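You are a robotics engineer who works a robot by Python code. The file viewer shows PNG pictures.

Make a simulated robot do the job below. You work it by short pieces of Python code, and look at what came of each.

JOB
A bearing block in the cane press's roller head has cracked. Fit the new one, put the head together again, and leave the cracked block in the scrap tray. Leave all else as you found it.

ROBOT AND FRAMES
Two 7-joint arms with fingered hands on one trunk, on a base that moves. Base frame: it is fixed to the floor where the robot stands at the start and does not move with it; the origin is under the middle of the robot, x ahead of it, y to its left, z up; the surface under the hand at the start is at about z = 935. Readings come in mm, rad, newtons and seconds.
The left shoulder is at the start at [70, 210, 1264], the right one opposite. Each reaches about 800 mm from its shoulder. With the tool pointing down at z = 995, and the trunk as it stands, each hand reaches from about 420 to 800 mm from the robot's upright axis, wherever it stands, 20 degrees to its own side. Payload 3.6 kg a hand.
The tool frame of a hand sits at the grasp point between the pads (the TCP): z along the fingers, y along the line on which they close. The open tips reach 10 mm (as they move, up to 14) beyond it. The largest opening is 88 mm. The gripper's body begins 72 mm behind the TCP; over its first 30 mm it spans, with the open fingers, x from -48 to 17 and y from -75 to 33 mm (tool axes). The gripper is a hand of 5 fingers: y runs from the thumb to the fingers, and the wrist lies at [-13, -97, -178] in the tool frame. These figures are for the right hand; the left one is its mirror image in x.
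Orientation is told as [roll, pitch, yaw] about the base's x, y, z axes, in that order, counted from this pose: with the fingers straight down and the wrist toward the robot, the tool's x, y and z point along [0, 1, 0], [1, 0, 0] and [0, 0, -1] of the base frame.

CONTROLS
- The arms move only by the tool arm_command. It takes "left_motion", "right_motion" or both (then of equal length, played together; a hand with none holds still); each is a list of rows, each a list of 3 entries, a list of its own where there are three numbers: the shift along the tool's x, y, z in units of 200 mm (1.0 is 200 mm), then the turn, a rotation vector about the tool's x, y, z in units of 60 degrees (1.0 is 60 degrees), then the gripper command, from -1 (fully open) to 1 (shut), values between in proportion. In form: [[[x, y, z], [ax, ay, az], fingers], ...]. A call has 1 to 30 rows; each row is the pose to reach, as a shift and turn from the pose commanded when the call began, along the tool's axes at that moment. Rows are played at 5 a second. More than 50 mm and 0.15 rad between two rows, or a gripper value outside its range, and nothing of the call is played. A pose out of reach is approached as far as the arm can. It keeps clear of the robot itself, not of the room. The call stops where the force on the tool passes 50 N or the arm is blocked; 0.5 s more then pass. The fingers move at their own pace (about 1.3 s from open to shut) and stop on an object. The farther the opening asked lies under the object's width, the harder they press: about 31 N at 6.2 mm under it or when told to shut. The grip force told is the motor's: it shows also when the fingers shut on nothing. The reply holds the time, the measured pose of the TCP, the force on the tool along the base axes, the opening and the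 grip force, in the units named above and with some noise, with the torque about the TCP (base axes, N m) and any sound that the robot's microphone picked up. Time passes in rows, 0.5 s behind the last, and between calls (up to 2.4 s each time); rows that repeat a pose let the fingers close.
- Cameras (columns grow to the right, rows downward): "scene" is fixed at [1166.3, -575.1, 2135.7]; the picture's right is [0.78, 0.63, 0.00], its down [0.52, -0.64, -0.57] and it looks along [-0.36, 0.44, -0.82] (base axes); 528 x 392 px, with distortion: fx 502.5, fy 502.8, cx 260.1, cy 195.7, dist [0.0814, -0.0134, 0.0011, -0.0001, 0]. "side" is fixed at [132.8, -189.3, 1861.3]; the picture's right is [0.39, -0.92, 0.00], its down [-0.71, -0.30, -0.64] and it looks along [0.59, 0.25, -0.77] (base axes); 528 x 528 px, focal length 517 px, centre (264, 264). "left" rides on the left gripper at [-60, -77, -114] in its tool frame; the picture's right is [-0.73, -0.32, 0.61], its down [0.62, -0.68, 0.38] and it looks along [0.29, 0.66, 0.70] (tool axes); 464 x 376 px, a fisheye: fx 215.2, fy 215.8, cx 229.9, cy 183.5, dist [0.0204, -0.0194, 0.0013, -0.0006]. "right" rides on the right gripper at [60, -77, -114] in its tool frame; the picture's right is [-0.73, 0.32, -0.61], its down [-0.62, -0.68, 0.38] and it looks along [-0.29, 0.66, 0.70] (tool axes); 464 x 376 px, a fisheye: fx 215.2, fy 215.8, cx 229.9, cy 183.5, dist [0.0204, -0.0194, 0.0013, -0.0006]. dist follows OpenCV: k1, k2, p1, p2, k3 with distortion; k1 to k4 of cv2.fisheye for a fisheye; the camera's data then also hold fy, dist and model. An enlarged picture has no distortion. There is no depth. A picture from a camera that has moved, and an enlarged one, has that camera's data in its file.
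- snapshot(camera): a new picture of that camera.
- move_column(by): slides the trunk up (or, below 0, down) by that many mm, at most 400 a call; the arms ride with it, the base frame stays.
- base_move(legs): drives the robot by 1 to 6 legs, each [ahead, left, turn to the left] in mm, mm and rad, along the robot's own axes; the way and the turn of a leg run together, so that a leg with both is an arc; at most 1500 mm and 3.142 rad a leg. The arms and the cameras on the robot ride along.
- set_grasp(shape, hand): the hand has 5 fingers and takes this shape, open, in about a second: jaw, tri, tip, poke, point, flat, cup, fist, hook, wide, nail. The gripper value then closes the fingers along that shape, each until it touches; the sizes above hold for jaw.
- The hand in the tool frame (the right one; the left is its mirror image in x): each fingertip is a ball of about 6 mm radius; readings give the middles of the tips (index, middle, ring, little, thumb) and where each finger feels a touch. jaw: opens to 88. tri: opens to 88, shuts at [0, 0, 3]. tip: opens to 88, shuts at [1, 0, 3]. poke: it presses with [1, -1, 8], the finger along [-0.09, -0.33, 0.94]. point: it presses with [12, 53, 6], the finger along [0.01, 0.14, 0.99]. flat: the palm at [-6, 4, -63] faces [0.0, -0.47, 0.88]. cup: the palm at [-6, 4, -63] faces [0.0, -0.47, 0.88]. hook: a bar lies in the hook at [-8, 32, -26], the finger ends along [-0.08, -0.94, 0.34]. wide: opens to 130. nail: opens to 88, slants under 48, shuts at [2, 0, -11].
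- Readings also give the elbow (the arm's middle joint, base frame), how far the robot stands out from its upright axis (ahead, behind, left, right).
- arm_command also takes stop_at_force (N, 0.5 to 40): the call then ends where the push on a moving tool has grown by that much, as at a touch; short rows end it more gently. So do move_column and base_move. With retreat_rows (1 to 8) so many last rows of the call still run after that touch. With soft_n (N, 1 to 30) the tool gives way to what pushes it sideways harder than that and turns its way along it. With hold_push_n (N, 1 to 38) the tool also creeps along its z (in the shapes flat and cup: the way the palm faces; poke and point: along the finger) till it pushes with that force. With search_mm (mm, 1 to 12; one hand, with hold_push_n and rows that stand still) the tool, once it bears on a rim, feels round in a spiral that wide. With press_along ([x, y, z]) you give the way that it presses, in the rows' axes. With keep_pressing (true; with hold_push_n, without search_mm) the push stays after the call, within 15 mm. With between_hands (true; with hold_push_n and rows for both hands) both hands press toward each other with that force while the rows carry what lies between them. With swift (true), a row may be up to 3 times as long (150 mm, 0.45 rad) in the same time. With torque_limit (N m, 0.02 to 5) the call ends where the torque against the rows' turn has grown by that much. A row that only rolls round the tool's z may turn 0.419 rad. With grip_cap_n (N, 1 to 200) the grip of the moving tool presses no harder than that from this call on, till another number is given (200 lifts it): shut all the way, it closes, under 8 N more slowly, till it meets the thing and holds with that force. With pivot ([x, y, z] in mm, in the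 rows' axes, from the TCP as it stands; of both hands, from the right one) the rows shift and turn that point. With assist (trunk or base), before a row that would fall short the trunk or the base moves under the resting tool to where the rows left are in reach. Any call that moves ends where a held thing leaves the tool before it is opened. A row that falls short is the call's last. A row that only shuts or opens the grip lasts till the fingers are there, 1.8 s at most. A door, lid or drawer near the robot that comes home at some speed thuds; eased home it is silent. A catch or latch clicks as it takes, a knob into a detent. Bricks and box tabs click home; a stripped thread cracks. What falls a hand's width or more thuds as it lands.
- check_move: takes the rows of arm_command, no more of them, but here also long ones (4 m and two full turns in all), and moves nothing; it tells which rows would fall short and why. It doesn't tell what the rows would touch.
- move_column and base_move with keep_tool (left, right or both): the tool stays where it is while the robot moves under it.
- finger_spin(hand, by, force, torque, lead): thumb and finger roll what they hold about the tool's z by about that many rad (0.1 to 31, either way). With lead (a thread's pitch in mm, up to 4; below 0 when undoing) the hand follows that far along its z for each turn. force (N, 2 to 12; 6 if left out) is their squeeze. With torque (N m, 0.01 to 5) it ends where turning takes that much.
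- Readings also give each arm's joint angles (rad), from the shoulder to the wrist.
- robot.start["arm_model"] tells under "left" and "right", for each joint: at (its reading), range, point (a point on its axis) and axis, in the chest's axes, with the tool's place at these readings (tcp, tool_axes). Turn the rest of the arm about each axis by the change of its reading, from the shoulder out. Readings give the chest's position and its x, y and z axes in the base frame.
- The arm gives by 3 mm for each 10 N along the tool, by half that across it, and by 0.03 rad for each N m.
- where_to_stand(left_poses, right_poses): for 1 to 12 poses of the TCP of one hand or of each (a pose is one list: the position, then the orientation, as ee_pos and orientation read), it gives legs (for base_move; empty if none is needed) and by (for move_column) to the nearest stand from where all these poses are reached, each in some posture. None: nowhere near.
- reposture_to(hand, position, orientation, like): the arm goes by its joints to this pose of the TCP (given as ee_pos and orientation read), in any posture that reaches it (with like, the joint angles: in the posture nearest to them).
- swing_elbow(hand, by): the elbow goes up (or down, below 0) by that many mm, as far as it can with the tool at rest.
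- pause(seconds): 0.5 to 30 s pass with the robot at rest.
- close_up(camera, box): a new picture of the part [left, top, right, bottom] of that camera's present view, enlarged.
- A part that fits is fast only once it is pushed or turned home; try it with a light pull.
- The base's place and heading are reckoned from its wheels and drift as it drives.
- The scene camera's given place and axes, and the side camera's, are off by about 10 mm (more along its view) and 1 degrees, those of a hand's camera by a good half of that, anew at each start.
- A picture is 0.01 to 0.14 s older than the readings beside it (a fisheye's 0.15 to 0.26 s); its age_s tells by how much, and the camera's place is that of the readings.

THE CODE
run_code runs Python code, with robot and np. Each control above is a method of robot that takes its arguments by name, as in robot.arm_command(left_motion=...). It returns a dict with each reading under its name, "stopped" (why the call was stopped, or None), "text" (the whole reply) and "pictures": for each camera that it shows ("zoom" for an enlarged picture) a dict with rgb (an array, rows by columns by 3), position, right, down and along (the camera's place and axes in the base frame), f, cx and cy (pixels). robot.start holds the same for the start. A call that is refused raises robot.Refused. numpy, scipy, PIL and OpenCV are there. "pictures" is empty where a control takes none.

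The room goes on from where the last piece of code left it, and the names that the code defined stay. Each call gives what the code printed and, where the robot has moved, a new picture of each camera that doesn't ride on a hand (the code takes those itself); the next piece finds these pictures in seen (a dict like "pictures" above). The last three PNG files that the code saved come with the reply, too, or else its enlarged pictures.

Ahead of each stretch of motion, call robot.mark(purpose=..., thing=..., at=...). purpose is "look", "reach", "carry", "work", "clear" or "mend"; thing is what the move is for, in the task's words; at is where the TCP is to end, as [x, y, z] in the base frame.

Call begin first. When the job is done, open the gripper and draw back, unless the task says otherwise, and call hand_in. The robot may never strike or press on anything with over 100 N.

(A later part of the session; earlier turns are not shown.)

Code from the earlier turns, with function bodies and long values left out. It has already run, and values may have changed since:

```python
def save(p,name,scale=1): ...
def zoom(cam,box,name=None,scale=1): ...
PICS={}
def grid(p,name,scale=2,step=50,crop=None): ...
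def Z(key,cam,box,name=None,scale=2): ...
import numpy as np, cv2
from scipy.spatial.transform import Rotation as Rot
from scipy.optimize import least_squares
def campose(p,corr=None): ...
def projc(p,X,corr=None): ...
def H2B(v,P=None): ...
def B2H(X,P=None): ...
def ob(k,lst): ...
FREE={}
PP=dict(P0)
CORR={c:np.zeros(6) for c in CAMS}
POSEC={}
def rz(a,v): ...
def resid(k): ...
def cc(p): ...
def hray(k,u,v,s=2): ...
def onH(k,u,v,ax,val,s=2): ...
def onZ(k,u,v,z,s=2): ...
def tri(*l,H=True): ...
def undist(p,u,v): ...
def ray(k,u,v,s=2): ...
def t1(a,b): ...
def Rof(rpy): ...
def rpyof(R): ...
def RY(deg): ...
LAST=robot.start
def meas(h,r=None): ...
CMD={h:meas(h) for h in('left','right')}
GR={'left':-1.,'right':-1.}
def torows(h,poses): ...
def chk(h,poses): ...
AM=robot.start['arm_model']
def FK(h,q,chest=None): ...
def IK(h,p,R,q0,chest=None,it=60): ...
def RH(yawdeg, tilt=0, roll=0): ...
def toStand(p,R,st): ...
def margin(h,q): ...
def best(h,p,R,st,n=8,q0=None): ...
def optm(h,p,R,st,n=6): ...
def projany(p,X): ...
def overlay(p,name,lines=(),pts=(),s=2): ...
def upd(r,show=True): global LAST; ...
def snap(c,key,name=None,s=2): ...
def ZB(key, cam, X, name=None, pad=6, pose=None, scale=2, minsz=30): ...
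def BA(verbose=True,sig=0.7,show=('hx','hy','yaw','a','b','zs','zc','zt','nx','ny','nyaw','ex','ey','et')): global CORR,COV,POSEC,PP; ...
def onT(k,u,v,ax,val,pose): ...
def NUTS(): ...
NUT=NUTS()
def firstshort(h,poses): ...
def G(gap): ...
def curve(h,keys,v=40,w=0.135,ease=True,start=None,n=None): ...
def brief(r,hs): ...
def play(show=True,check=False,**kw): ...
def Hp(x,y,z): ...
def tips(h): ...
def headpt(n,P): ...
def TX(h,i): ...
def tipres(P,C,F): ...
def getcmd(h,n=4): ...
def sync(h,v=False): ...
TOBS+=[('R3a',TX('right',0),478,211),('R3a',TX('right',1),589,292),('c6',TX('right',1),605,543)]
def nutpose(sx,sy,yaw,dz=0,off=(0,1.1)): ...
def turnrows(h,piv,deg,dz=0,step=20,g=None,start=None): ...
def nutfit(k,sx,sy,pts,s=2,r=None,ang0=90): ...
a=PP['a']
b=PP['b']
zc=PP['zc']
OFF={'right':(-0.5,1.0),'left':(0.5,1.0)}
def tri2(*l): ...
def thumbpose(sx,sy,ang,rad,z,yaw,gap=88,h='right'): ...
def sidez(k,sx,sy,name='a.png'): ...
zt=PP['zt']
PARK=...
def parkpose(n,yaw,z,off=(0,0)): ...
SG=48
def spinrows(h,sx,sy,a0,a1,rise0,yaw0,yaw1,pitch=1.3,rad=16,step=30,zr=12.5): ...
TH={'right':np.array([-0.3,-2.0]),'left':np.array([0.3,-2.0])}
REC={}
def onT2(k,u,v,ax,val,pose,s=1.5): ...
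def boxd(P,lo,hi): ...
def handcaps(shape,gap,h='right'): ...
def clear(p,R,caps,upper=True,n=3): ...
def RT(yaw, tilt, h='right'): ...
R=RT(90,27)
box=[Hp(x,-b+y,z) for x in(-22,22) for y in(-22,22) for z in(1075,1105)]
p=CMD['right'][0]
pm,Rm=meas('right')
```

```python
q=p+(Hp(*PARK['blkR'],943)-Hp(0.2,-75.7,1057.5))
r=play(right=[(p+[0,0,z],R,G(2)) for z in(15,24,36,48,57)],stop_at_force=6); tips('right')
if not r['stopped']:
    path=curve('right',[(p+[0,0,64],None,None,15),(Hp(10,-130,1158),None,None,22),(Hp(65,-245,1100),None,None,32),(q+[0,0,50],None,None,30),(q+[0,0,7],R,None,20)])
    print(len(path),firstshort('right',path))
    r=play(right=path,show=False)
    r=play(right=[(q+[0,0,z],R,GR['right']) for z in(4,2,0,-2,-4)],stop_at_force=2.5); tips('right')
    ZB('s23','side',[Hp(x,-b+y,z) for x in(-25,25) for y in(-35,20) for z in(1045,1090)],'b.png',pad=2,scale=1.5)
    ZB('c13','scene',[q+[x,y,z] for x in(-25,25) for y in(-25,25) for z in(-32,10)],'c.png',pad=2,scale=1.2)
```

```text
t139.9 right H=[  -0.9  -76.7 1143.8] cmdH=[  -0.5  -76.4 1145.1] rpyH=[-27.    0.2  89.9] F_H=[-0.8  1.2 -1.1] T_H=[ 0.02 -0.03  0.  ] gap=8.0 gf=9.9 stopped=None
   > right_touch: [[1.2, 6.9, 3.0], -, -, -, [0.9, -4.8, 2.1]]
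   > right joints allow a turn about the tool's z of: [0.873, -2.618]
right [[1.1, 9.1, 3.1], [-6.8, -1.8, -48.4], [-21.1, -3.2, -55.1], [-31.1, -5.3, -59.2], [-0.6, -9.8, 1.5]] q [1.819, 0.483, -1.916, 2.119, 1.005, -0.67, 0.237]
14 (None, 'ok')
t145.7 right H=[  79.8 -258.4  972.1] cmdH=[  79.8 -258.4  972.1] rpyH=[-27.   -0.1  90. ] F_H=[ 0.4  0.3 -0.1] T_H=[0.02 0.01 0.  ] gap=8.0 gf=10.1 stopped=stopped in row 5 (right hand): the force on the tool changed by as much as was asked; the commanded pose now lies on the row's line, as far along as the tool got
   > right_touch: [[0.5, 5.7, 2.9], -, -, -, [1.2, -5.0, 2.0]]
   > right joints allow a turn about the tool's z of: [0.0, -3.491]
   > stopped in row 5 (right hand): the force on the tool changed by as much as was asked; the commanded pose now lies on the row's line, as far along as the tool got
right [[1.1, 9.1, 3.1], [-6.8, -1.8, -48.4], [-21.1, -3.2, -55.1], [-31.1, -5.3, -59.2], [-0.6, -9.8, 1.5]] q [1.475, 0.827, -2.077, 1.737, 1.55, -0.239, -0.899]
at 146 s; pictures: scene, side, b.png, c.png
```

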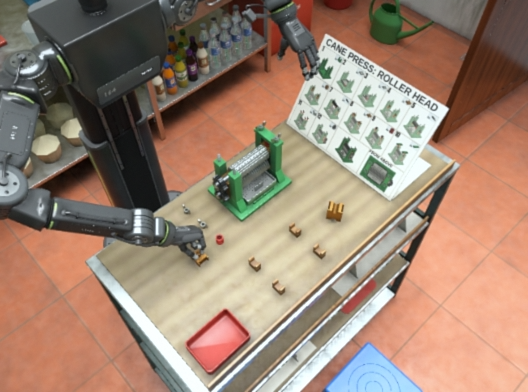

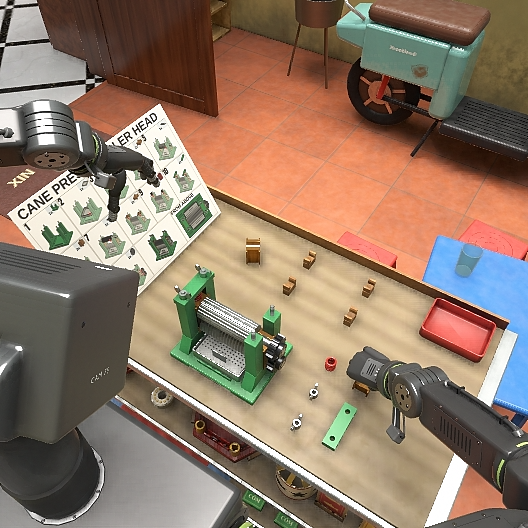

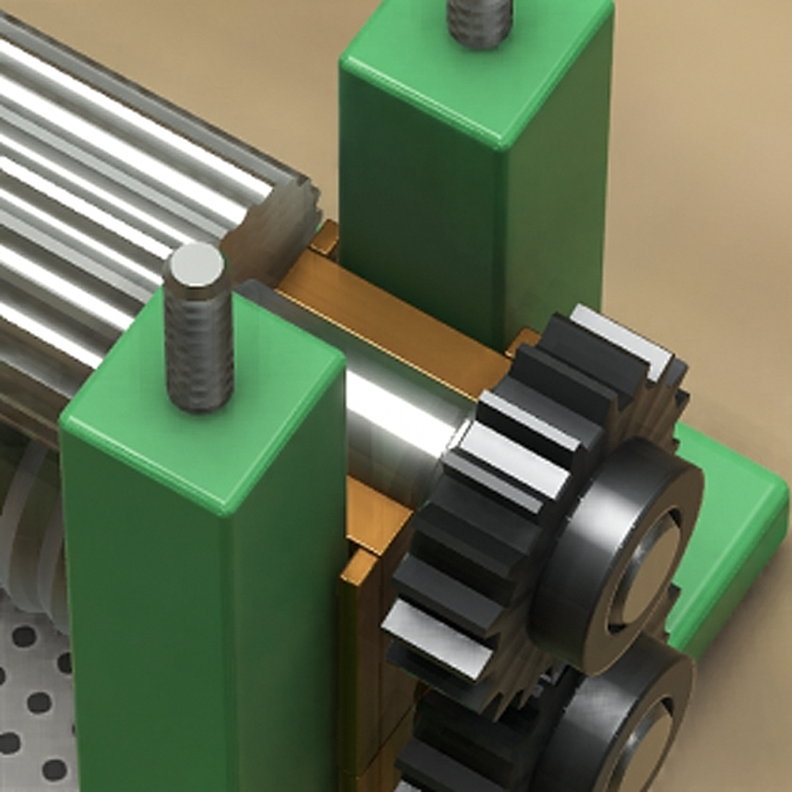

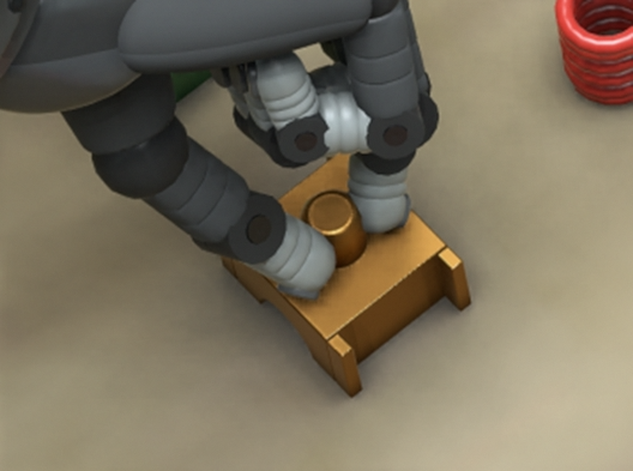

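```python
sync('right'); p0,Ra=CMD['right']; REC['blkR']=(p0.copy(),Ra.copy())
robot.mark(purpose='clear',thing='right top block',at=Hp(20,-250,1130).tolist())
r=play(right=[(p0+[0,0,.5],Ra,G(22))],grip_cap_n=200,show=False)
r=upd(robot.set_grasp(shape='tri',hand='left'),False); GR['left']=-1; tips('left'); sync('left',True)
pr=curve('right',[(p0+[0,0,25],None,G(26),15),(Hp(55,-255,1060),RH(70,15),G(50)),(Hp(20,-250,1130),RH(35),G(88))])
p,R=nutpose(1,1,0,1.5,OFF['left'])
pl=curve('left',[(p+[0,0,75],R,G(40)),(p+[0,0,30],R,G(30),20)])
print(len(pr),len(pl),firstshort('right',pr),firstshort('left',pl))
robot.mark(purpose='reach',thing='far left wing nut',at=p.tolist())
r=play(right=pr,left=pl); tips('left'); sync('left',True)
ZB('L3a','left',[Hp(x,b+y,z) for x in(-48,50) for y in(-22,22) for z in(zc,zc+45)],'a.png',pose='L3',pad=2)
ZB('c14','scene',[Hp(a+x,b+y,z) for x in(-30,30) for y in(-22,22) for z in(zc,zc+55)],'b.png',pad=2,scale=1.5)
```

```text
left [[-6.4, 48.1, 2.3], [7.2, 50.8, 3.4], [21.9, -6.5, -42.8], [31.2, -7.2, -46.1], [-0.1, -49.5, 0.2]] q [-0.01, 2.072, 0.272, 2.232, 1.634, -0.986, 0.876]
sync left cmd-est [  -7.   169.5 1287.5] mine [  -5.   168.8 1286.5] meas [  -5.   170.2 1286.1]
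13 7 (None, 'ok') (None, 'ok')
t152.6 left H=[  29.1   76.7 1155.3] cmdH=[  29.1   74.7 1155.8] rpyH=[ 0.1 -0.1  0. ] F_H=[ 0.1  1.1 -0.6] T_H=[-0.01  0.05 -0.03] gap=29.7 gf=0.1 stopped=None
t152.6 right H=[  20.6 -250.3 1130. ] cmdH=[  20. -250. 1130.] rpyH=[-0.1  0.1 35.2] F_H=[-1.1 -0.4 -0.4] T_H=[-0.    0.01  0.  ] gap=77.3 gf=0.2 stopped=None
   > left joints allow a turn about the tool's z of: [0.524, -0.873]
   > right joints allow a turn about the tool's z of: [2.443, -2.094]
left [[-6.9, 19.3, 3.4], [6.6, 21.4, 3.0], [20.2, -5.7, -45.9], [30.2, -6.4, -52.3], [0.3, -20.1, 2.9]] q [-0.686, 2.353, 0.534, 2.279, 1.051, -0.829, 1.613]
sync left cmd-est [  28.9   75.  1156. ] mine [  29.1   74.7 1155.8] meas [  29.1   76.7 1155.3]
at 153 s; pictures: scene, side, a.png, b.png
```

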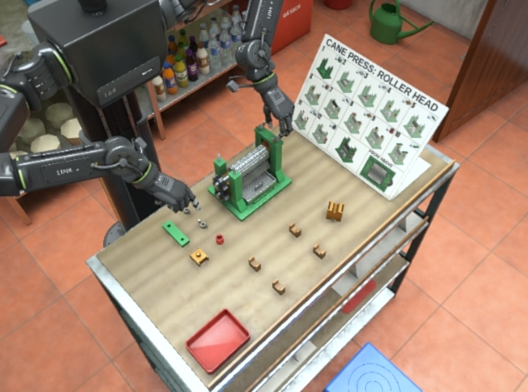

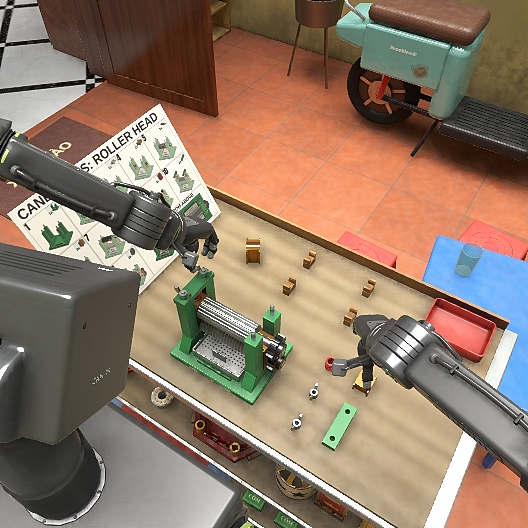

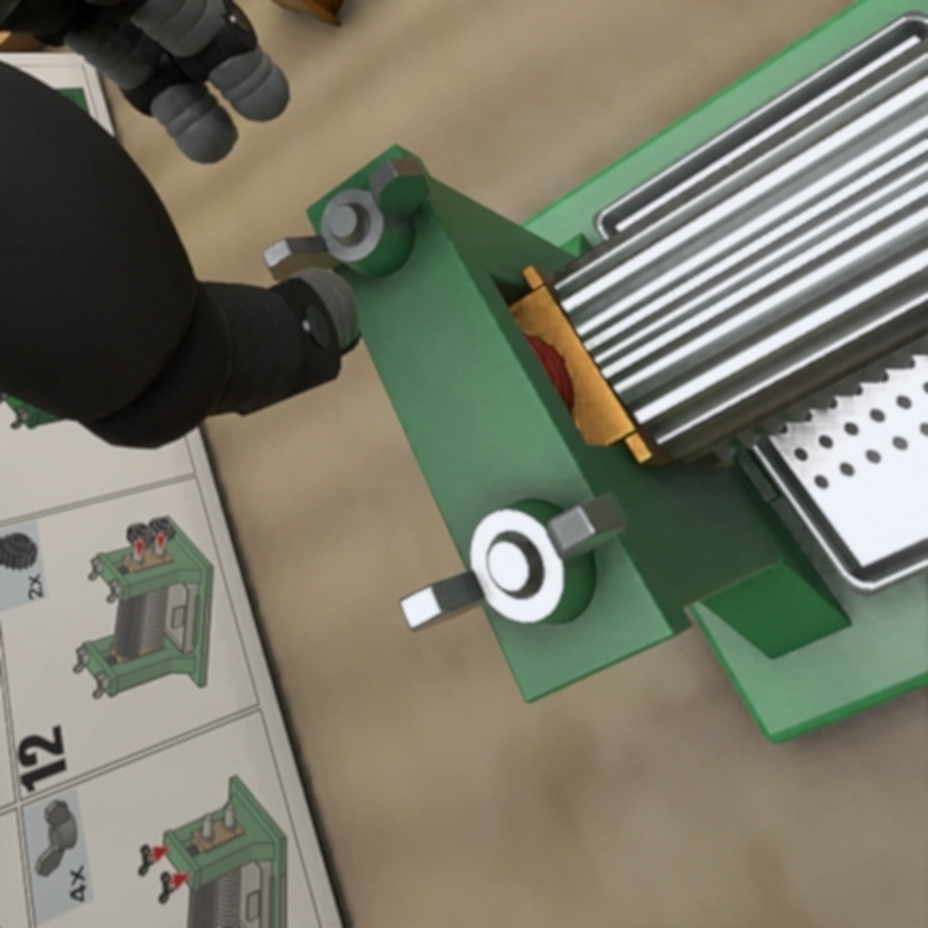

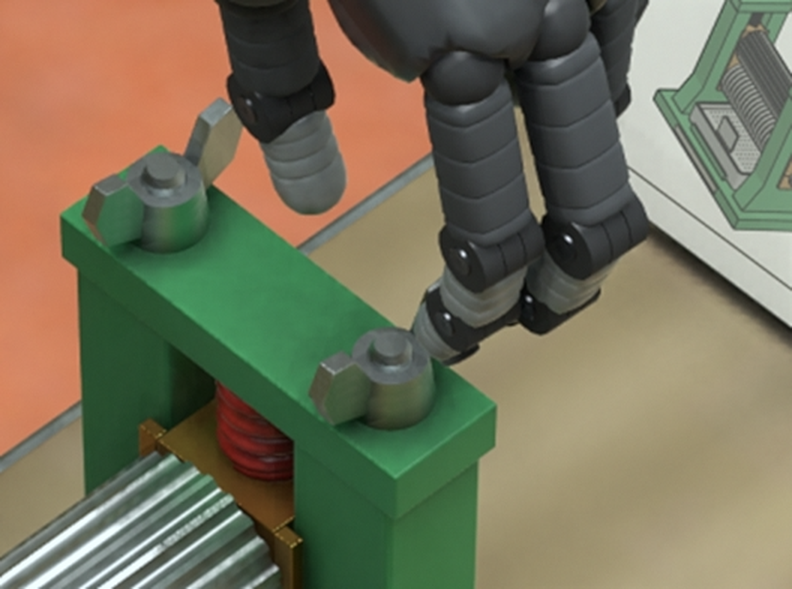

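```python
ob('L3a',[(('S',1,1),342,220),(('S',-1,1),506,565),(('C',1,1,1),306,211),(('C',1,1,-1),396,145),(('C',1,-1,1),528,703),(('C',1,-1,-1),675,633),(('F',1,-1,1),771,659),(('F',1,-1,-1),851,622),(('SH',1,-1,-1),781,560)])
TOBS+=[('L3a',TX('left',0),259,92),('L3a',TX('left',1),209,135)]
old=dict(PP)
BA(); print((tipres(PP,CORR,FREE)*.6)[-4:],POSEC['L3'])
def camtcp(k,h):
    # TCP implied by a hand picture after the fit
    p=PICS[k]; c0,R0_=campose(p); c1,R1=campose(p,POSEC[p['pose']])
    return c1-c0
print(B2H(meas('left')[0]+camtcp('L3a','left')))
pm,Rm=meas('left'); T=np.array(LAST['left_fingertips'])
print(projany(PICS['c14'],pm+T[[0,4]]@Rm.T)*1.5,'seen (443,328),(309,180)')
a=PP['a']; b=PP['b']; zc=PP['zc']
```

```text
{'hx': (593.8, 0.3), 'hy': (92.4, 0.3), 'yaw': (-0.1573, 0.002), 'a': (30.0, 0.1), 'b': (75.0, 0.1), 'zs': (1128.0, 0.4), 'zc': (1113.5, 0.4), 'zt': (943.8, 0.7), 'nx': (843.4, 0.7), 'ny': (159.2, 0.7), 'nyaw': (0.4064, 0.004), 'ex': (3.0, 0.5), 'ey': (1.7, 1.0), 'et': (-0.0005, 0.002)}
scene [6.1 1.6 6.1] [ 0.95 -0.17  1.15]; side [-5.3  2.  -3.2] [ 0.3  -0.59 -0.59]; left [-3.3 -3.8  1.6] [ 0.04 -0.01 -0.03]; right [-0.9  1.   3.8] [ 0.18 -0.09  0.46]; 
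L1a 1.1 2.4 | R3a 1.13 2.3 | R4b 0.62 2.1 | 
[-0.14 -0.83  1.03  1.15] [ 0.4  -0.54  0.75 -0.    0.    0.  ]
[  29.38   76.76 1154.74]
[[443.52 319.65]
 [317.99 179.18]] seen (443,328),(309,180)
at 153 s; pictures: none, as the robot has not moved
```

```python
OFF={'right':(-0.4,1.3),'left':(0.4,1.3)}
def np_(h,sx,sy,yaw,dz,corr=(0,0)):
    p,R=nutpose(sx,sy,yaw,dz,OFF[h]); return p+Hp(corr[0],corr[1],0)-Hp(0,0,0),R
p,R=np_('left',1,1,-3,1.3,(0,-0.8))
r=play(left=curve('left',[(p+[0,0,8],R,G(28),12),(p,R,G(28),6)]),show=False)
r=play(left=[(p,R,G(2))],grip_cap_n=18); tips('left')
robot.mark(purpose='work',thing='far left wing nut',at=p.tolist())
if np.linalg.norm(r['left_force'])<9:
    rows=[(*np_('left',1,1,y,1.3,(0,-0.8)),G(2)) for y in(2,12,24,35,42)]
    print(firstshort('left',rows))
    r=play(left=rows,torque_limit=0.9); tips('left')
sidez('s24',1,1)
ZB('L4a','left',[Hp(a+x,b+y,z) for x in(-20,20) for y in(-20,20) for z in(zc,zc+25)],'b.png',pose='L4',pad=2,scale=1.2)
```

```text
t158.7 left H=[  29.9   75.1 1125.7] cmdH=[  28.7   73.9 1125.8] rpyH=[ 0.2  0.  -2.6] F_H=[-0.7  7.9  2.5] T_H=[ 0.07 -0.09  0.04] gap=6.6 gf=17.4 stopped=None
   > left_mean force: [0.83, -0.28, 0.64]
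   > left_touch: [[-7.3, 6.2, 3.5], [6.1, 4.7, 8.2], -, -, [-0.7, -5.4, 1.5]]
   > right_mean force: [-0.03, -0.04, 0.07]
   > left joints allow a turn about the tool's z of: [0.524, -0.873]
left [[-9.1, 6.4, 3.4], [8.4, 7.2, 3.0], [19.5, -6.7, -52.3], [30.0, -6.9, -57.7], [-0.9, -8.8, 2.0]] q [-0.782, 2.346, 0.529, 2.271, 0.922, -0.803, 1.646]
(None, 'ok')
t160.3 left H=[  30.2   74.5 1127.8] cmdH=[  29.3   73.  1125.8] rpyH=[ 0.2 -0.1 41.6] F_H=[1.  1.3 4. ] T_H=[ 0.05 -0.05  0.  ] gap=6.6 gf=18.3 stopped=None
   > left_touch: [[-4.7, 4.8, 4.3], [7.1, 6.9, 8.7], -, -, [1.8, -5.6, 1.9]]
   > left joints allow a turn about the tool's z of: [1.396, 0.0]
left [[-6.3, 7.4, 2.9], [9.3, 8.8, 3.4], [20.8, -3.7, -54.5], [31.0, -5.1, -59.3], [2.2, -10.4, 0.4]] q [-0.923, 2.564, 0.721, 2.18, 1.215, -1.297, 2.295]
at 161 s; pictures: scene, side, a.png, b.png
```

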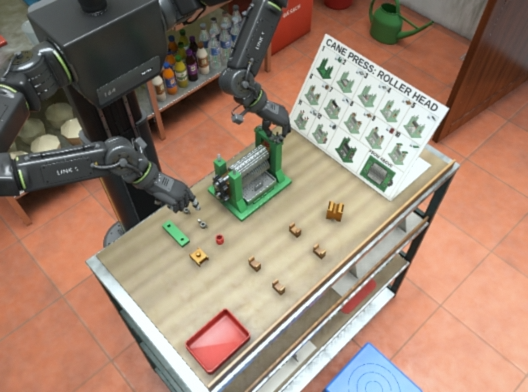

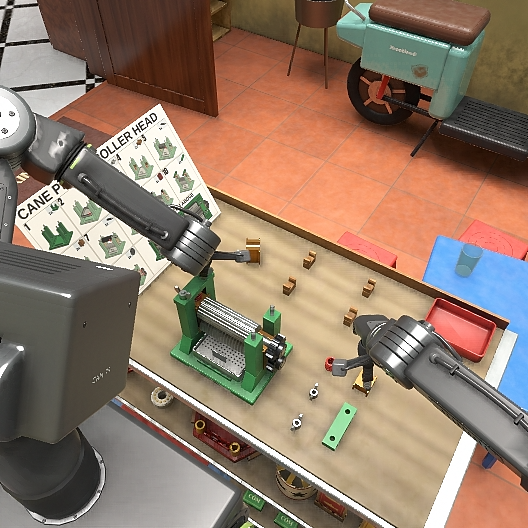

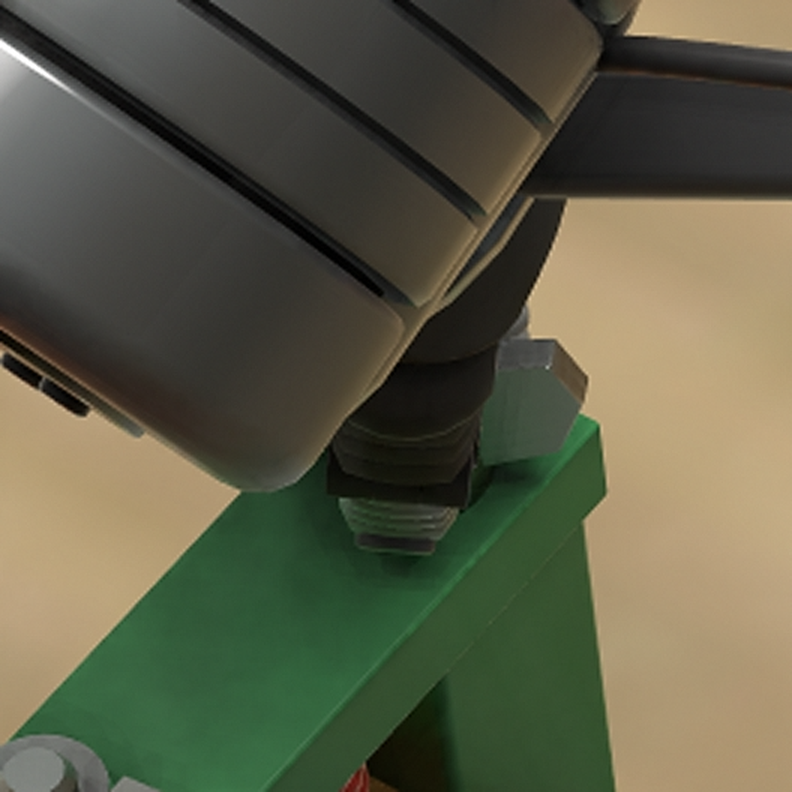

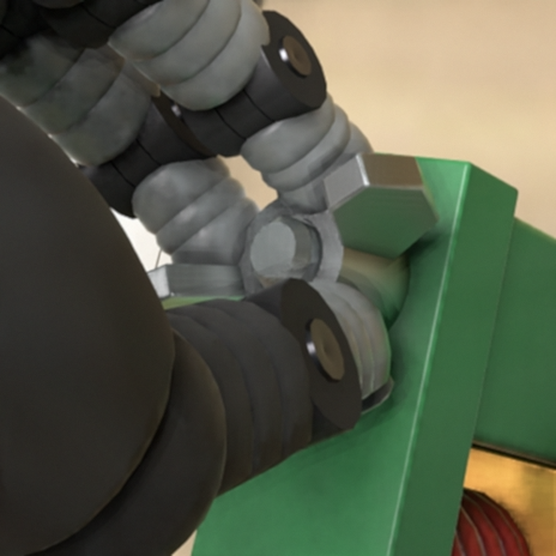

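```python
def spinrows(h,sx,sy,a0,a1,rise0,yaw0,yaw1,pitch=1.25,rad=16,step=30,zr=13,dy=8):
    n=int(round(abs(a1-a0)/step)); out=[]
    for i in range(1,n+1):
        an=a0+(a1-a0)*i/n; rise=np.clip(rise0+pitch*(an-a0)/360,0,5.4)
        yaw=yaw0+np.clip(yaw1-yaw0,-dy*i,dy*i)
        out.append(thumbpose(sx,sy,an,rad,zc+zr+rise,yaw,gap=SG,h=h))
    return out
sync('left',True)
rows=[thumbpose(1,1,ang,rad,zc+z,yaw,gap,h='left') for ang,rad,z,yaw,gap in [(220,25,13,39,32),(220,29,13,32,SG),(225,26,13,24,SG),(235,20,13,16,SG),(255,17,13,8,SG)]]
rows+=spinrows('left',1,1,255,1935,0.2,8,-90)
print(len(rows),firstshort('left',rows[:30]))
r=play(left=rows[:30],grip_cap_n=200)
sidez('s25',1,1)
ZB('L5a','left',[Hp(a+x,b+y,z) for x in(-20,20) for y in(-20,20) for z in(zc,zc+25)],'b.png',pose='L5',pad=2,scale=1.2)
```

```text
sync left cmd-est [  30.1   72.9 1125.3] mine [  29.3   73.  1125.8] meas [  30.2   74.5 1127.8]
61 (None, 'ok')
t169.4 left H=[  32.4   26.6 1130.8] cmdH=[  33.9   27.5 1130.5] rpyH=[ -0.3  -0.3 -89.5] F_H=[-3.2  0.5  0.1] T_H=[ 0.02 -0.01  0.12] gap=44.2 gf=0.1 stopped=None
   > left_touch: [-, -, -, -, [3.7, -31.9, -7.1]]
   > left joints allow a turn about the tool's z of: [0.698, -0.698]
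at 170 s; pictures: scene, side, a.png, b.png
```

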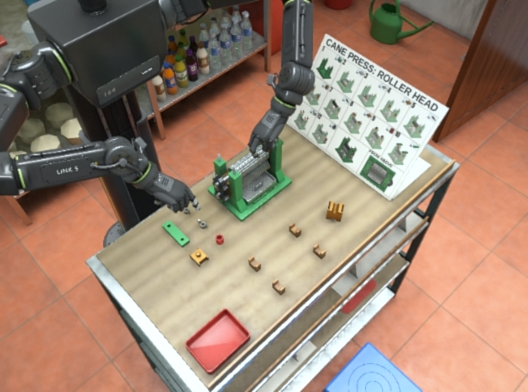

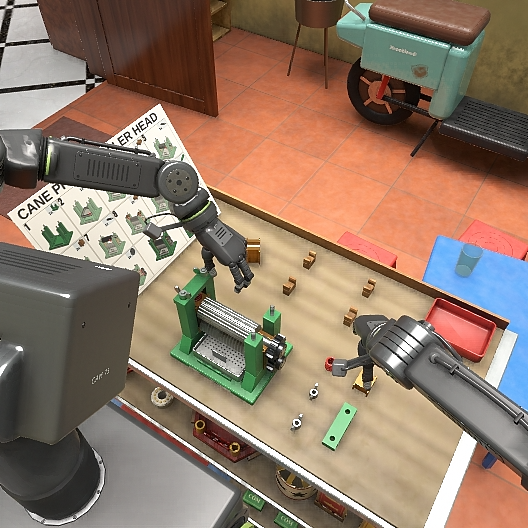

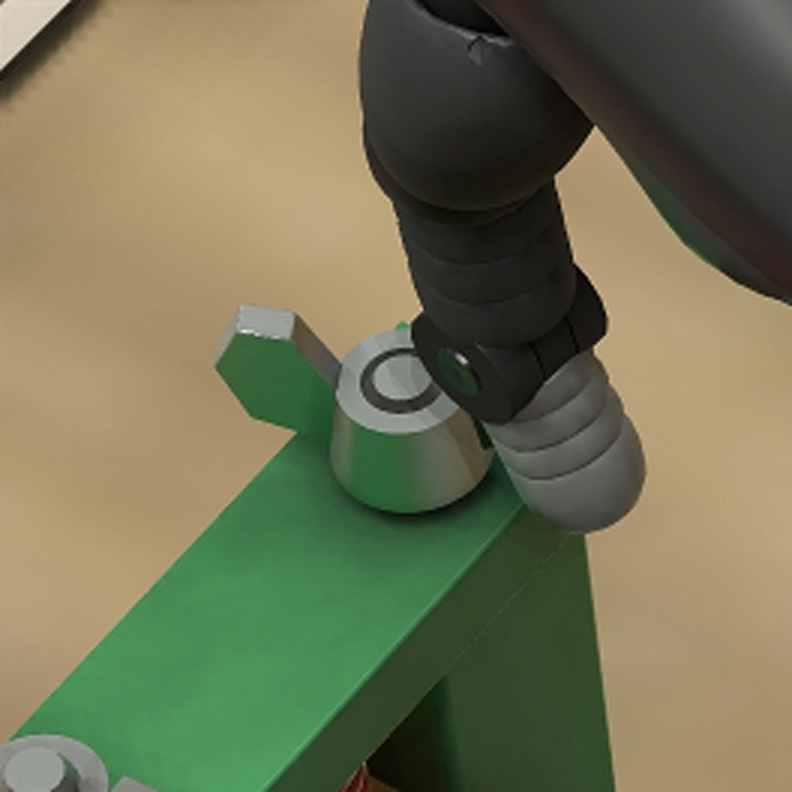

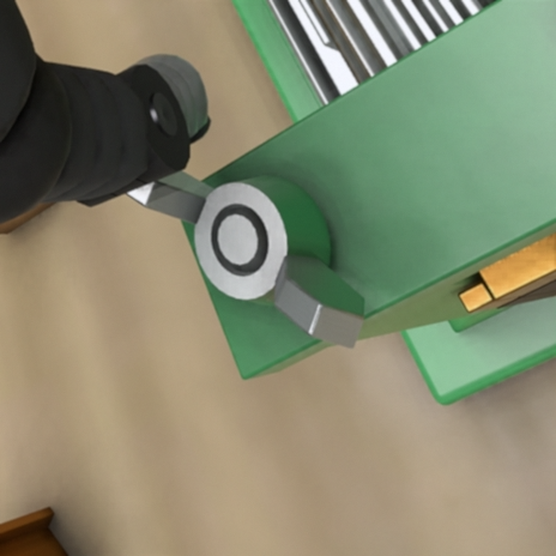

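```python
print(nutfit('s25',1,1,[(266,321),(None,None)],s=1.5,ang0=110,r=13.3),'ring',onH('s25',400,380,'y',b,s=1.5))
tips('left'); sync('left',True)
TH['left']=np.array([0.3,0.0])
rows=[thumbpose(1,1,275,14.5,zc+15.2,-90,SG,h='left')]+spinrows('left',1,1,275,1215,2.6,-90,-90,rad=15.5,step=32.4,zr=12.5)
print(len(rows))
r=play(left=rows)
sidez('s26',1,1)
ZB('L6a','left',[Hp(a+x,b+y,z) for x in(-20,20) for y in(-20,20) for z in(zc,zc+25)],'b.png',pose='L6',pad=2,scale=1.2)
```

```text
(117.5, 1135.67, 13.5, array([ 0., -0.])) ring [  29.67   75.   1128.07]
left [[-7.1, 30.3, 2.8], [6.2, 29.8, 2.7], [20.8, -6.4, -46.5], [29.9, -6.2, -52.0], [-2.8, -24.8, 1.8]] q [-1.115, 2.297, 0.881, 1.792, 2.433, -0.791, -1.121]
sync left cmd-est [  34.4   29.  1131.1] mine [  33.9   27.5 1130.5] meas [  32.4   26.6 1130.8]
30
t178.5 left H=[  17.5   54.6 1131.2] cmdH=[  18.8   56.  1132.6] rpyH=[  0.    0.2 -90.2] F_H=[-0.6 -0.3  0.4] T_H=[0. 0. 0.] gap=49.0 gf=0.1 stopped=None
   > left joints allow a turn about the tool's z of: [0.873, -0.698]
at 179 s; pictures: scene, side, a.png, b.png
```

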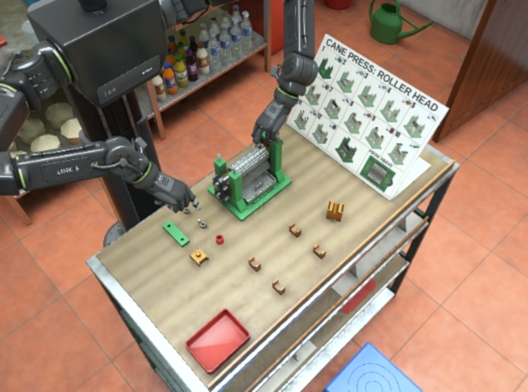

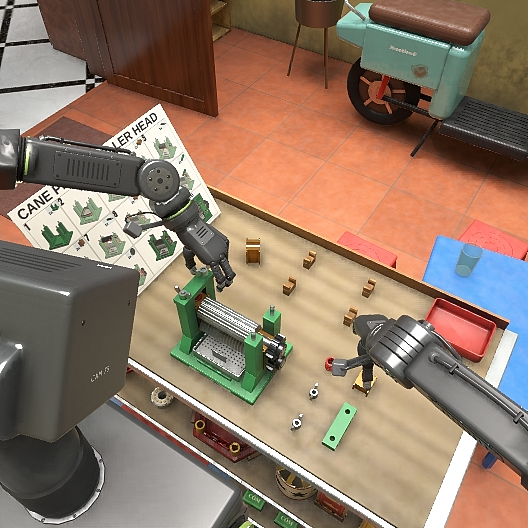

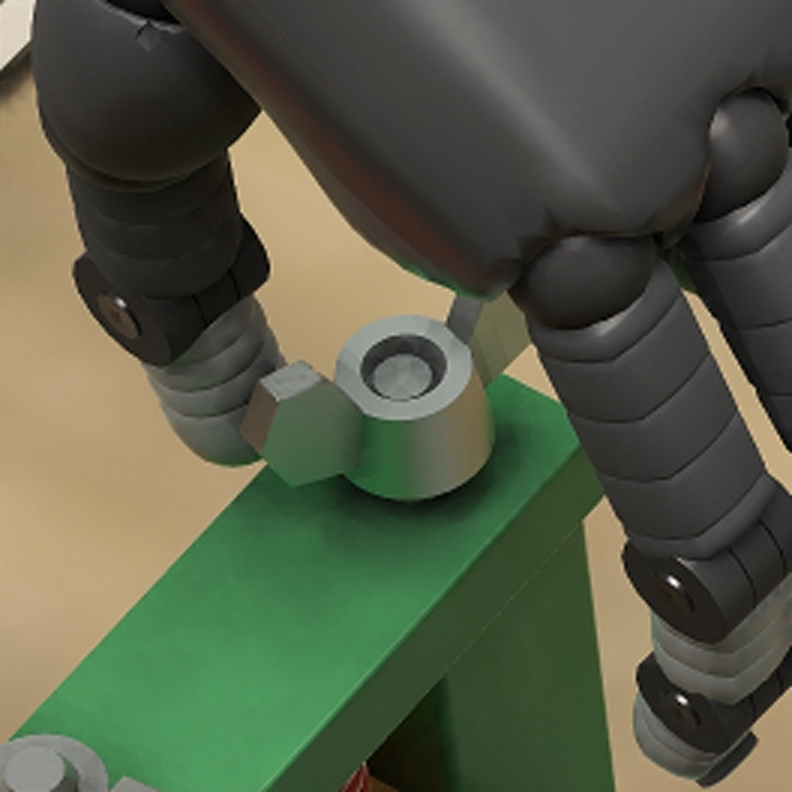

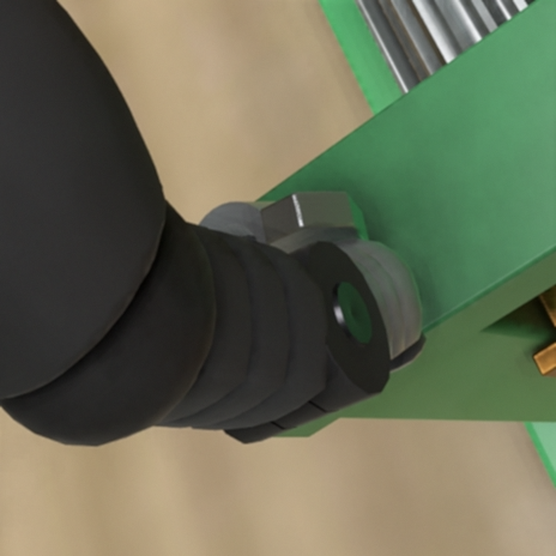

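```python
nf=nutfit('s26',1,1,[(291,378),(None,None)],s=1.5,ang0=168,r=13.3); print(nf,'ring',onH('s26',403,367,'y',b,s=1.5))
def takeoff(h,sx,sy,wing,thang,yaw0):
    yaw=(wing+90+180)%360-180
    if abs(yaw-yaw0)>90: yaw+=180*np.sign(yaw0-yaw)
    sync(h)
    p,R=np_(h,sx,sy,yaw,3.3)
    ta=yaw+180; thang=ta+((thang-ta+180)%360-180)
    rows=[thumbpose(sx,sy,thang+(ta-thang)*.4,21,zc+17,yaw0+(yaw-yaw0)*.35,SG,h=h),thumbpose(sx,sy,thang+(ta-thang)*.8,26,zc+15,yaw0+(yaw-yaw0)*.7,44,h=h),(p,R,G(32)),(p,R,G(2))]
    r=play(**{h:rows},grip_cap_n=12); tips(h)
    r=play(**{h:[(p+[0,0,z],R,G(2)) for z in(2,6,11,15)]},stop_at_force=5); tips(h)
    return r
robot.mark(purpose='reach',thing='far left wing nut',at=Hp(a,b,zc+14).tolist())
r=takeoff('left',1,1,nf[0],135,-90)
sidez('s27',1,1)
```

```text
(167.6, 1139.42, 13.5, array([0., 0.])) ring [  30.38   75.   1129.43]
t182.1 left H=[  29.6   75.7 1129.6] cmdH=[  29.9   76.4 1127.8] rpyH=[   0.2   -0.2 -102.4] F_H=[-2.6 -1.6  1.5] T_H=[ 0.01  0.02 -0.03] gap=7.7 gf=11.0 stopped=None
   > left_touch: [[-4.6, 6.2, 3.8], [5.7, 6.3, 4.1], -, -, [-0.3, -6.9, 3.2]]
   > left joints allow a turn about the tool's z of: [0.698, -1.047]
left [[-7.4, 8.0, 3.5], [8.1, 9.3, 3.0], [21.0, -6.7, -51.8], [29.5, -6.9, -55.9], [-1.1, -11.3, 1.7]] q [-1.143, 2.239, 0.888, 1.686, 2.499, -1.021, -1.449]
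t183.6 left H=[  31.3   76.2 1143.5] cmdH=[  29.9   76.4 1142.8] rpyH=[   0.2   -0.2 -102.3] F_H=[-0.  -0.6  0.8] T_H=[ 0.    0.   -0.03] gap=7.7 gf=11.6 stopped=None
   > left_touch: [[-5.2, 5.2, 4.1], [5.1, 6.2, 3.4], -, -, [0.2, -7.1, 3.8]]
   > left joints allow a turn about the tool's z of: [0.698, -1.047]
left [[-8.2, 7.2, 2.7], [7.2, 9.6, 3.0], [21.1, -3.7, -54.7], [31.6, -4.9, -59.0], [-1.1, -11.3, 1.7]] q [-1.114, 2.238, 0.897, 1.684, 2.506, -1.051, -1.429]
at 184 s; pictures: scene, side, a.png
```

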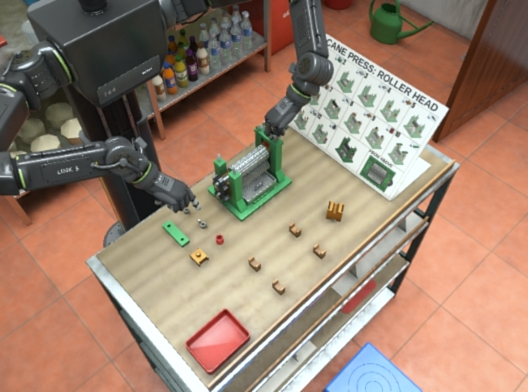

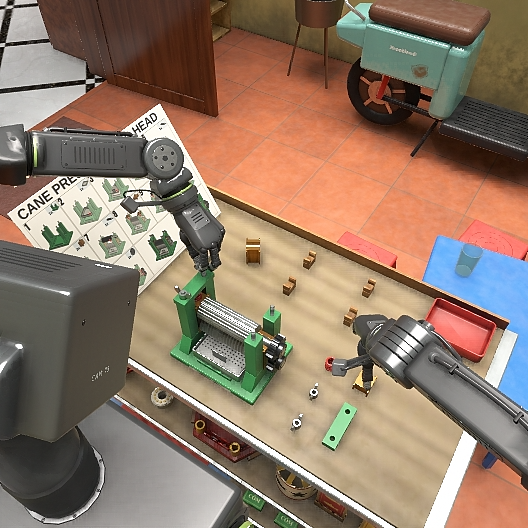

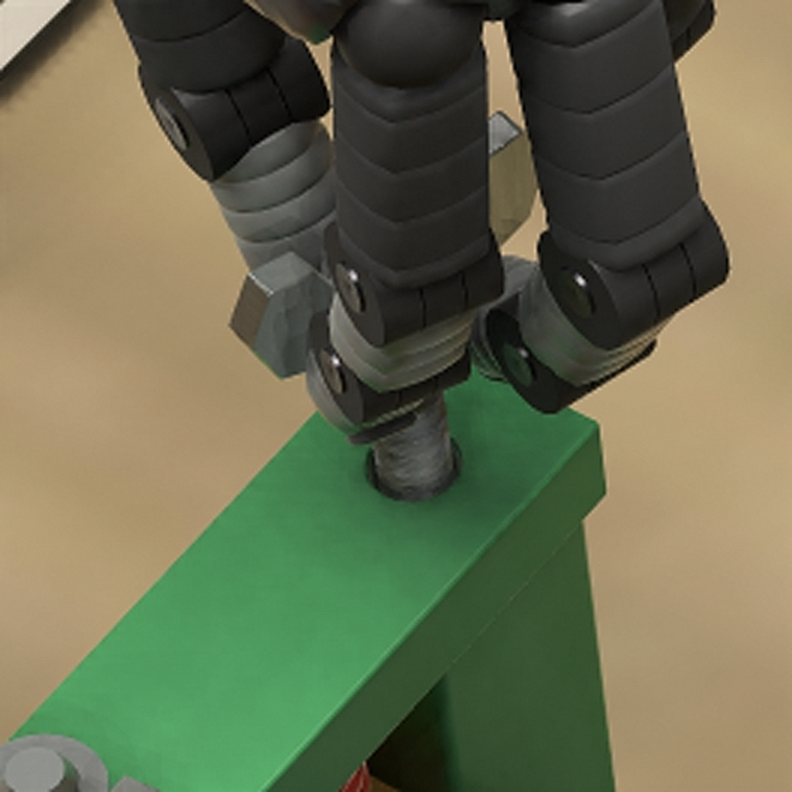

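```python
PARK.update({'FL':(-25,160),'NL':(-85,160),'sprL':(35,160),'capL':(115,160),'blkL':(135,80)})
bn,bf,tn=np.array([531,365,943.]),np.array([953,303,943.]),np.array([554,514,1209.])
def boardd(P):
    e1=bf-bn; e2=tn-bn; L1=np.linalg.norm(e1); e1=e1/L1; e2=e2-e1*(e1@e2); L2=np.linalg.norm(e2); e2/=L2
    d=P-bn; return np.linalg.norm(d-np.clip(d@e1,0,L1)[:,None]*e1-np.clip(d@e2,0,L2)[:,None]*e2,axis=1).min()
def armcheck(h,path,q=None):
    q=np.array(LAST[h+'_joint angles'] if q is None else q); out=[]
    for p,R,g in path:
        q,e=IK(h,p,R,q,it=25); _,_,pts,_=FK(h,q)
        fa=pts[3]+np.linspace(0,1,12)[:,None]*(pts[5]-pts[3]); cam=p+R@np.array([66 if h=='right' else -66,-90,-128])
        FH=B2H(fa); hd=boxd(FH,np.array([-45,-120,940]),np.array([45,92,1135])).min()-45
        out.append((boardd(fa)-48,boardd(cam[None])-25,hd,margin(h,q),e))
    o=np.array(out); return 'board %.0f cam %.0f head %.0f margin %.2f err %.3f'%(o[:,0].min(),o[:,1].min(),o[:,2].min(),o[:,3].min(),o[:,4].max())
sync('left')
q,Rq=parkpose('FL',-90,zt+10,OFF['left'])
robot.mark(purpose='carry',thing='far left wing nut',at=q.tolist())
path=curve('left',[(Hp(24,105,1156),RH(-98),None,22),(Hp(-12,156,1115),RH(-92),None),(q+[0,0,65],RH(-90),None),(q+[0,0,7],Rq,None,25)])
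print(len(path),firstshort('left',path),armcheck('left',path),min(clear(pp,RR,handcaps('tri',12,'left'),n=1)[0][1] for pp,RR,g in path[1:]))
for n in('NL','capL','blkL'): print(n,armcheck('left',[(*parkpose(n,-90,z),0) for z in(1100,1030,953)]))
r=play(left=path,show=False)
r=play(left=[(q+[0,0,z],Rq,GR['left']) for z in(4,2,0,-2,-4)],stop_at_force=2.5); tips('left'); print(LAST['left_elbow'])
```

```text
10 (8, '(row 9: joint 1, 5 at its end (1 is at the shoulder); short by 12.0 mm and 0.0 rad; anothe') board 70 cam 54 head 117 margin 0.05 err 0.152 7.1
NL board 53 cam 64 head 121 margin 0.05 err 0.049
capL board 132 cam 53 head 123 margin 0.05 err 0.566
blkL board 174 cam 123 head 101 margin 0.05 err 0.659
t188.8 left H=[-25.  162.4 979.3] cmdH=[-25.  162.4 979.3] rpyH=[  0.    0.3 -89.9] F_H=[-0.2  0.2  0.1] T_H=[ 0.01 -0.01  0.01] gap=7.7 gf=12.0 stopped=None
   > left_touch: [[-5.0, 3.5, 3.6], [4.9, 6.9, 3.8], -, -, [-0.4, -7.9, 2.3]]
   > left hand out of reach, approached as far as the arm can: row 1 (row 1: joint 1, 5 at its end (1 is at the shoulder); short by 21.0 mm and 0.0 rad)
   > left joints allow a turn about the tool's z of: [0.0, -1.396]
left [[-7.6, 5.9, 3.3], [7.2, 9.6, 3.0], [21.5, -3.9, -56.0], [31.7, -4.1, -59.1], [-1.1, -11.3, 1.7]] q [-1.166, 2.19, 0.354, 1.723, 2.843, -0.613, -1.934]
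[455.0, 447.1, 1381.4]
at 189 s; pictures: scene, side
```

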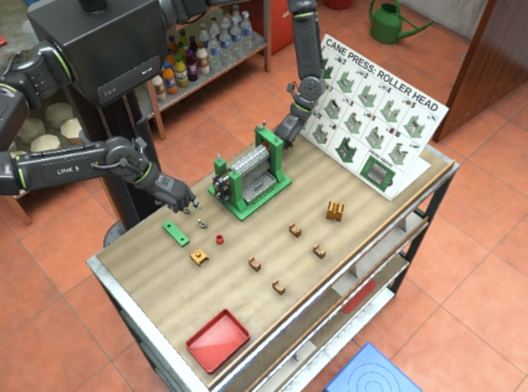

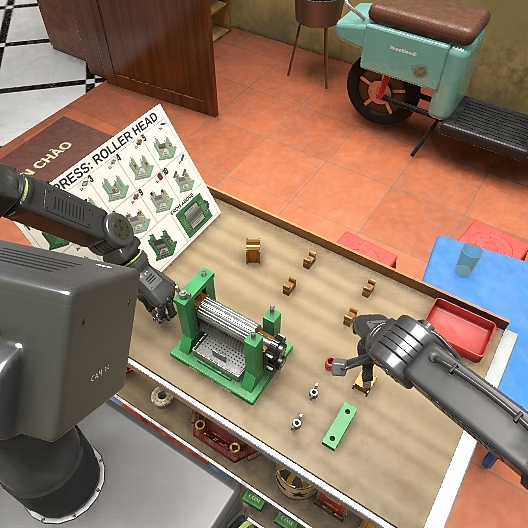

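```python
sync('left',True)
for yaw in(-75,-60,-45,-30):
    for xy in[(-25,160),(-60,160)]:
        R=RH(yaw); q=Hp(*xy,950)
        print(yaw,xy,firstshort('left',curve('left',[(q+[0,0,30],R,None),(q,R,None,10)])))
def optm2(h,p,R,q0):
    rg=np.array(AM[h]['range']); q,e=IK(h,p,R,q0,it=40)
    def f(q):
        pp,RR,pts,axs=FK(h,q); m=np.minimum(q-rg[:,0],rg[:,1]-q)
        return np.concatenate([(p-pp)/2,Rot.from_matrix(R@RR.T).as_rotvec()*100,np.exp(-m/.15)])
    s=least_squares(f,q,max_nfev=40); q=s.x; m=np.minimum(q-rg[:,0],rg[:,1]-q)
    return round(np.abs(s.fun[:6]).max(),1),round(m.min(),2),int(m.argmin())+1,q.round(2),B2H(FK(h,q)[2][3]).round(0)
qg=np.array([2.0,0.5,-2.05,2.1,1.3,-0.8,1.0])
NB=np.array([PP['nx'],PP['ny'],982]); nby=np.degrees(PP['nyaw']-PP['yaw']); print(B2H(NB),nby)
for n,(p,R) in {'NL0':(NUT['NL']+[0,0,3],RH(0)),'NL42':(NUT['NL'],RH(42)),'NL-90':(NUT['NL'],RH(-90)),'FL0':(NUT['FL'],RH(0)),'FL42':(NUT['FL'],RH(42)),'FL-140':(NUT['FL'],RH(-140)),'NL-140':(NUT['NL'],RH(-140)),'capPark':(Hp(115,160,953),RH(-90)),'blk':(Hp(0,75,1088),RT(-90,27,'left')),'blkPark':(Hp(135,80,973),RT(-90,27,'left')),'new0':(NB,RT(nby-90,0,'left')),'new27':(NB,RT(nby-90,27,'left')),'pron50':(Hp(-8,75,1050),RT(-90,50,'left')),'pron70':(Hp(-8,75,1050),RT(-90,70,'left'))}.items():
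    print(n,optm2('left',p,R,qg))
```

```text
sync left cmd-est [-26.8 162.  979.1] mine [-25.  162.4 979.3] meas [-25.  162.4 979.3]
-75 (-25, 160) (4, '(row 5: joint 1, 5 at its end (1 is at the shoulder); short by 12.0 mm and 0.0 rad; anothe')
-75 (-60, 160) (5, '(row 6: joint 1, 5 at its end (1 is at the shoulder); short by 3.0 mm and 0.0 rad; another')
-60 (-25, 160) (9, '(row 10: joint 1, 5 at its end (1 is at the shoulder); short by 6.0 mm and 0.0 rad; anothe')
-60 (-60, 160) (None, 'ok')
-45 (-25, 160) (None, 'ok')
-45 (-60, 160) (None, 'ok')
-30 (-25, 160) (None, 'ok')
-30 (-60, 160) (None, 'ok')
[236.05 105.05 982.  ] 32.298354113928006
NL0 (0.0, 0.03, 4, array([ 2.06,  1.09, -2.25,  2.48,  0.83, -1.17,  1.57]), array([-222.,  348., 1392.]))
NL42 (0.0, 0.08, 3, array([ 2.27,  0.58, -2.48,  2.39,  1.17, -1.32,  2.49]), array([-153.,  238., 1486.]))
NL-90 (0.0, 0.48, 6, array([ 1.83,  1.18, -1.99,  2.02,  2.12, -0.93, -0.98]), array([-233.,  360., 1357.]))
FL0 (0.0, 0.26, 4, array([ 1.98,  1.01, -2.17,  2.25,  0.9 , -1.08,  1.47]), array([-197.,  332., 1390.]))
FL42 (0.0, 0.13, 6, array([ 2.19,  0.57, -2.43,  2.16,  1.19, -1.28,  2.31]), array([-142.,  236., 1470.]))
FL-140 (0.0, 0.05, 6, array([ 1.99,  0.62, -2.39,  1.43,  2.66, -1.36, -2.1 ]), array([-125.,  246., 1419.]))
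NL-140 (0.0, 0.14, 6, array([ 2.04,  0.79, -2.34,  1.74,  2.52, -1.27, -1.94]), array([-158.,  290., 1418.]))
capPark (0.0, 0.31, 6, array([ 1.31,  0.72, -1.86,  0.87,  2.45, -1.11, -1.76]), array([-134.,  267., 1261.]))
blk (0.0, 0.32, 4, array([ 1.55,  1.31, -1.83,  2.19,  1.56, -0.57, -0.93]), array([-268.,  375., 1323.]))
blkPark (0.0, 0.78, 5, array([ 1.28,  0.88, -1.76,  1.44,  2.08, -0.49, -1.6 ]), array([-166.,  303., 1264.]))
new0 (0.7, 0.17, 4, array([ 1.28,  0.28, -1.65,  0.21,  2.34, -1.03, -1.37]), array([ -84.,  143., 1244.]))
new27 (0.0, 0.7, 3, array([ 1.37,  0.65, -1.87,  1.13,  1.54, -0.34, -0.62]), array([-119.,  250., 1272.]))
pron50 (0.0, 0.21, 4, array([ 0.99,  1.4 , -1.58,  2.3 ,  0.32, -0.27, -0.24]), array([-304.,  383., 1288.]))
pron70 (0.0, 0.24, 4, array([ 0.94,  1.38, -1.76,  2.28, -1.1 , -0.44,  0.8 ]), array([-305.,  381., 1277.]))
at 191 s; pictures: scene, side
```

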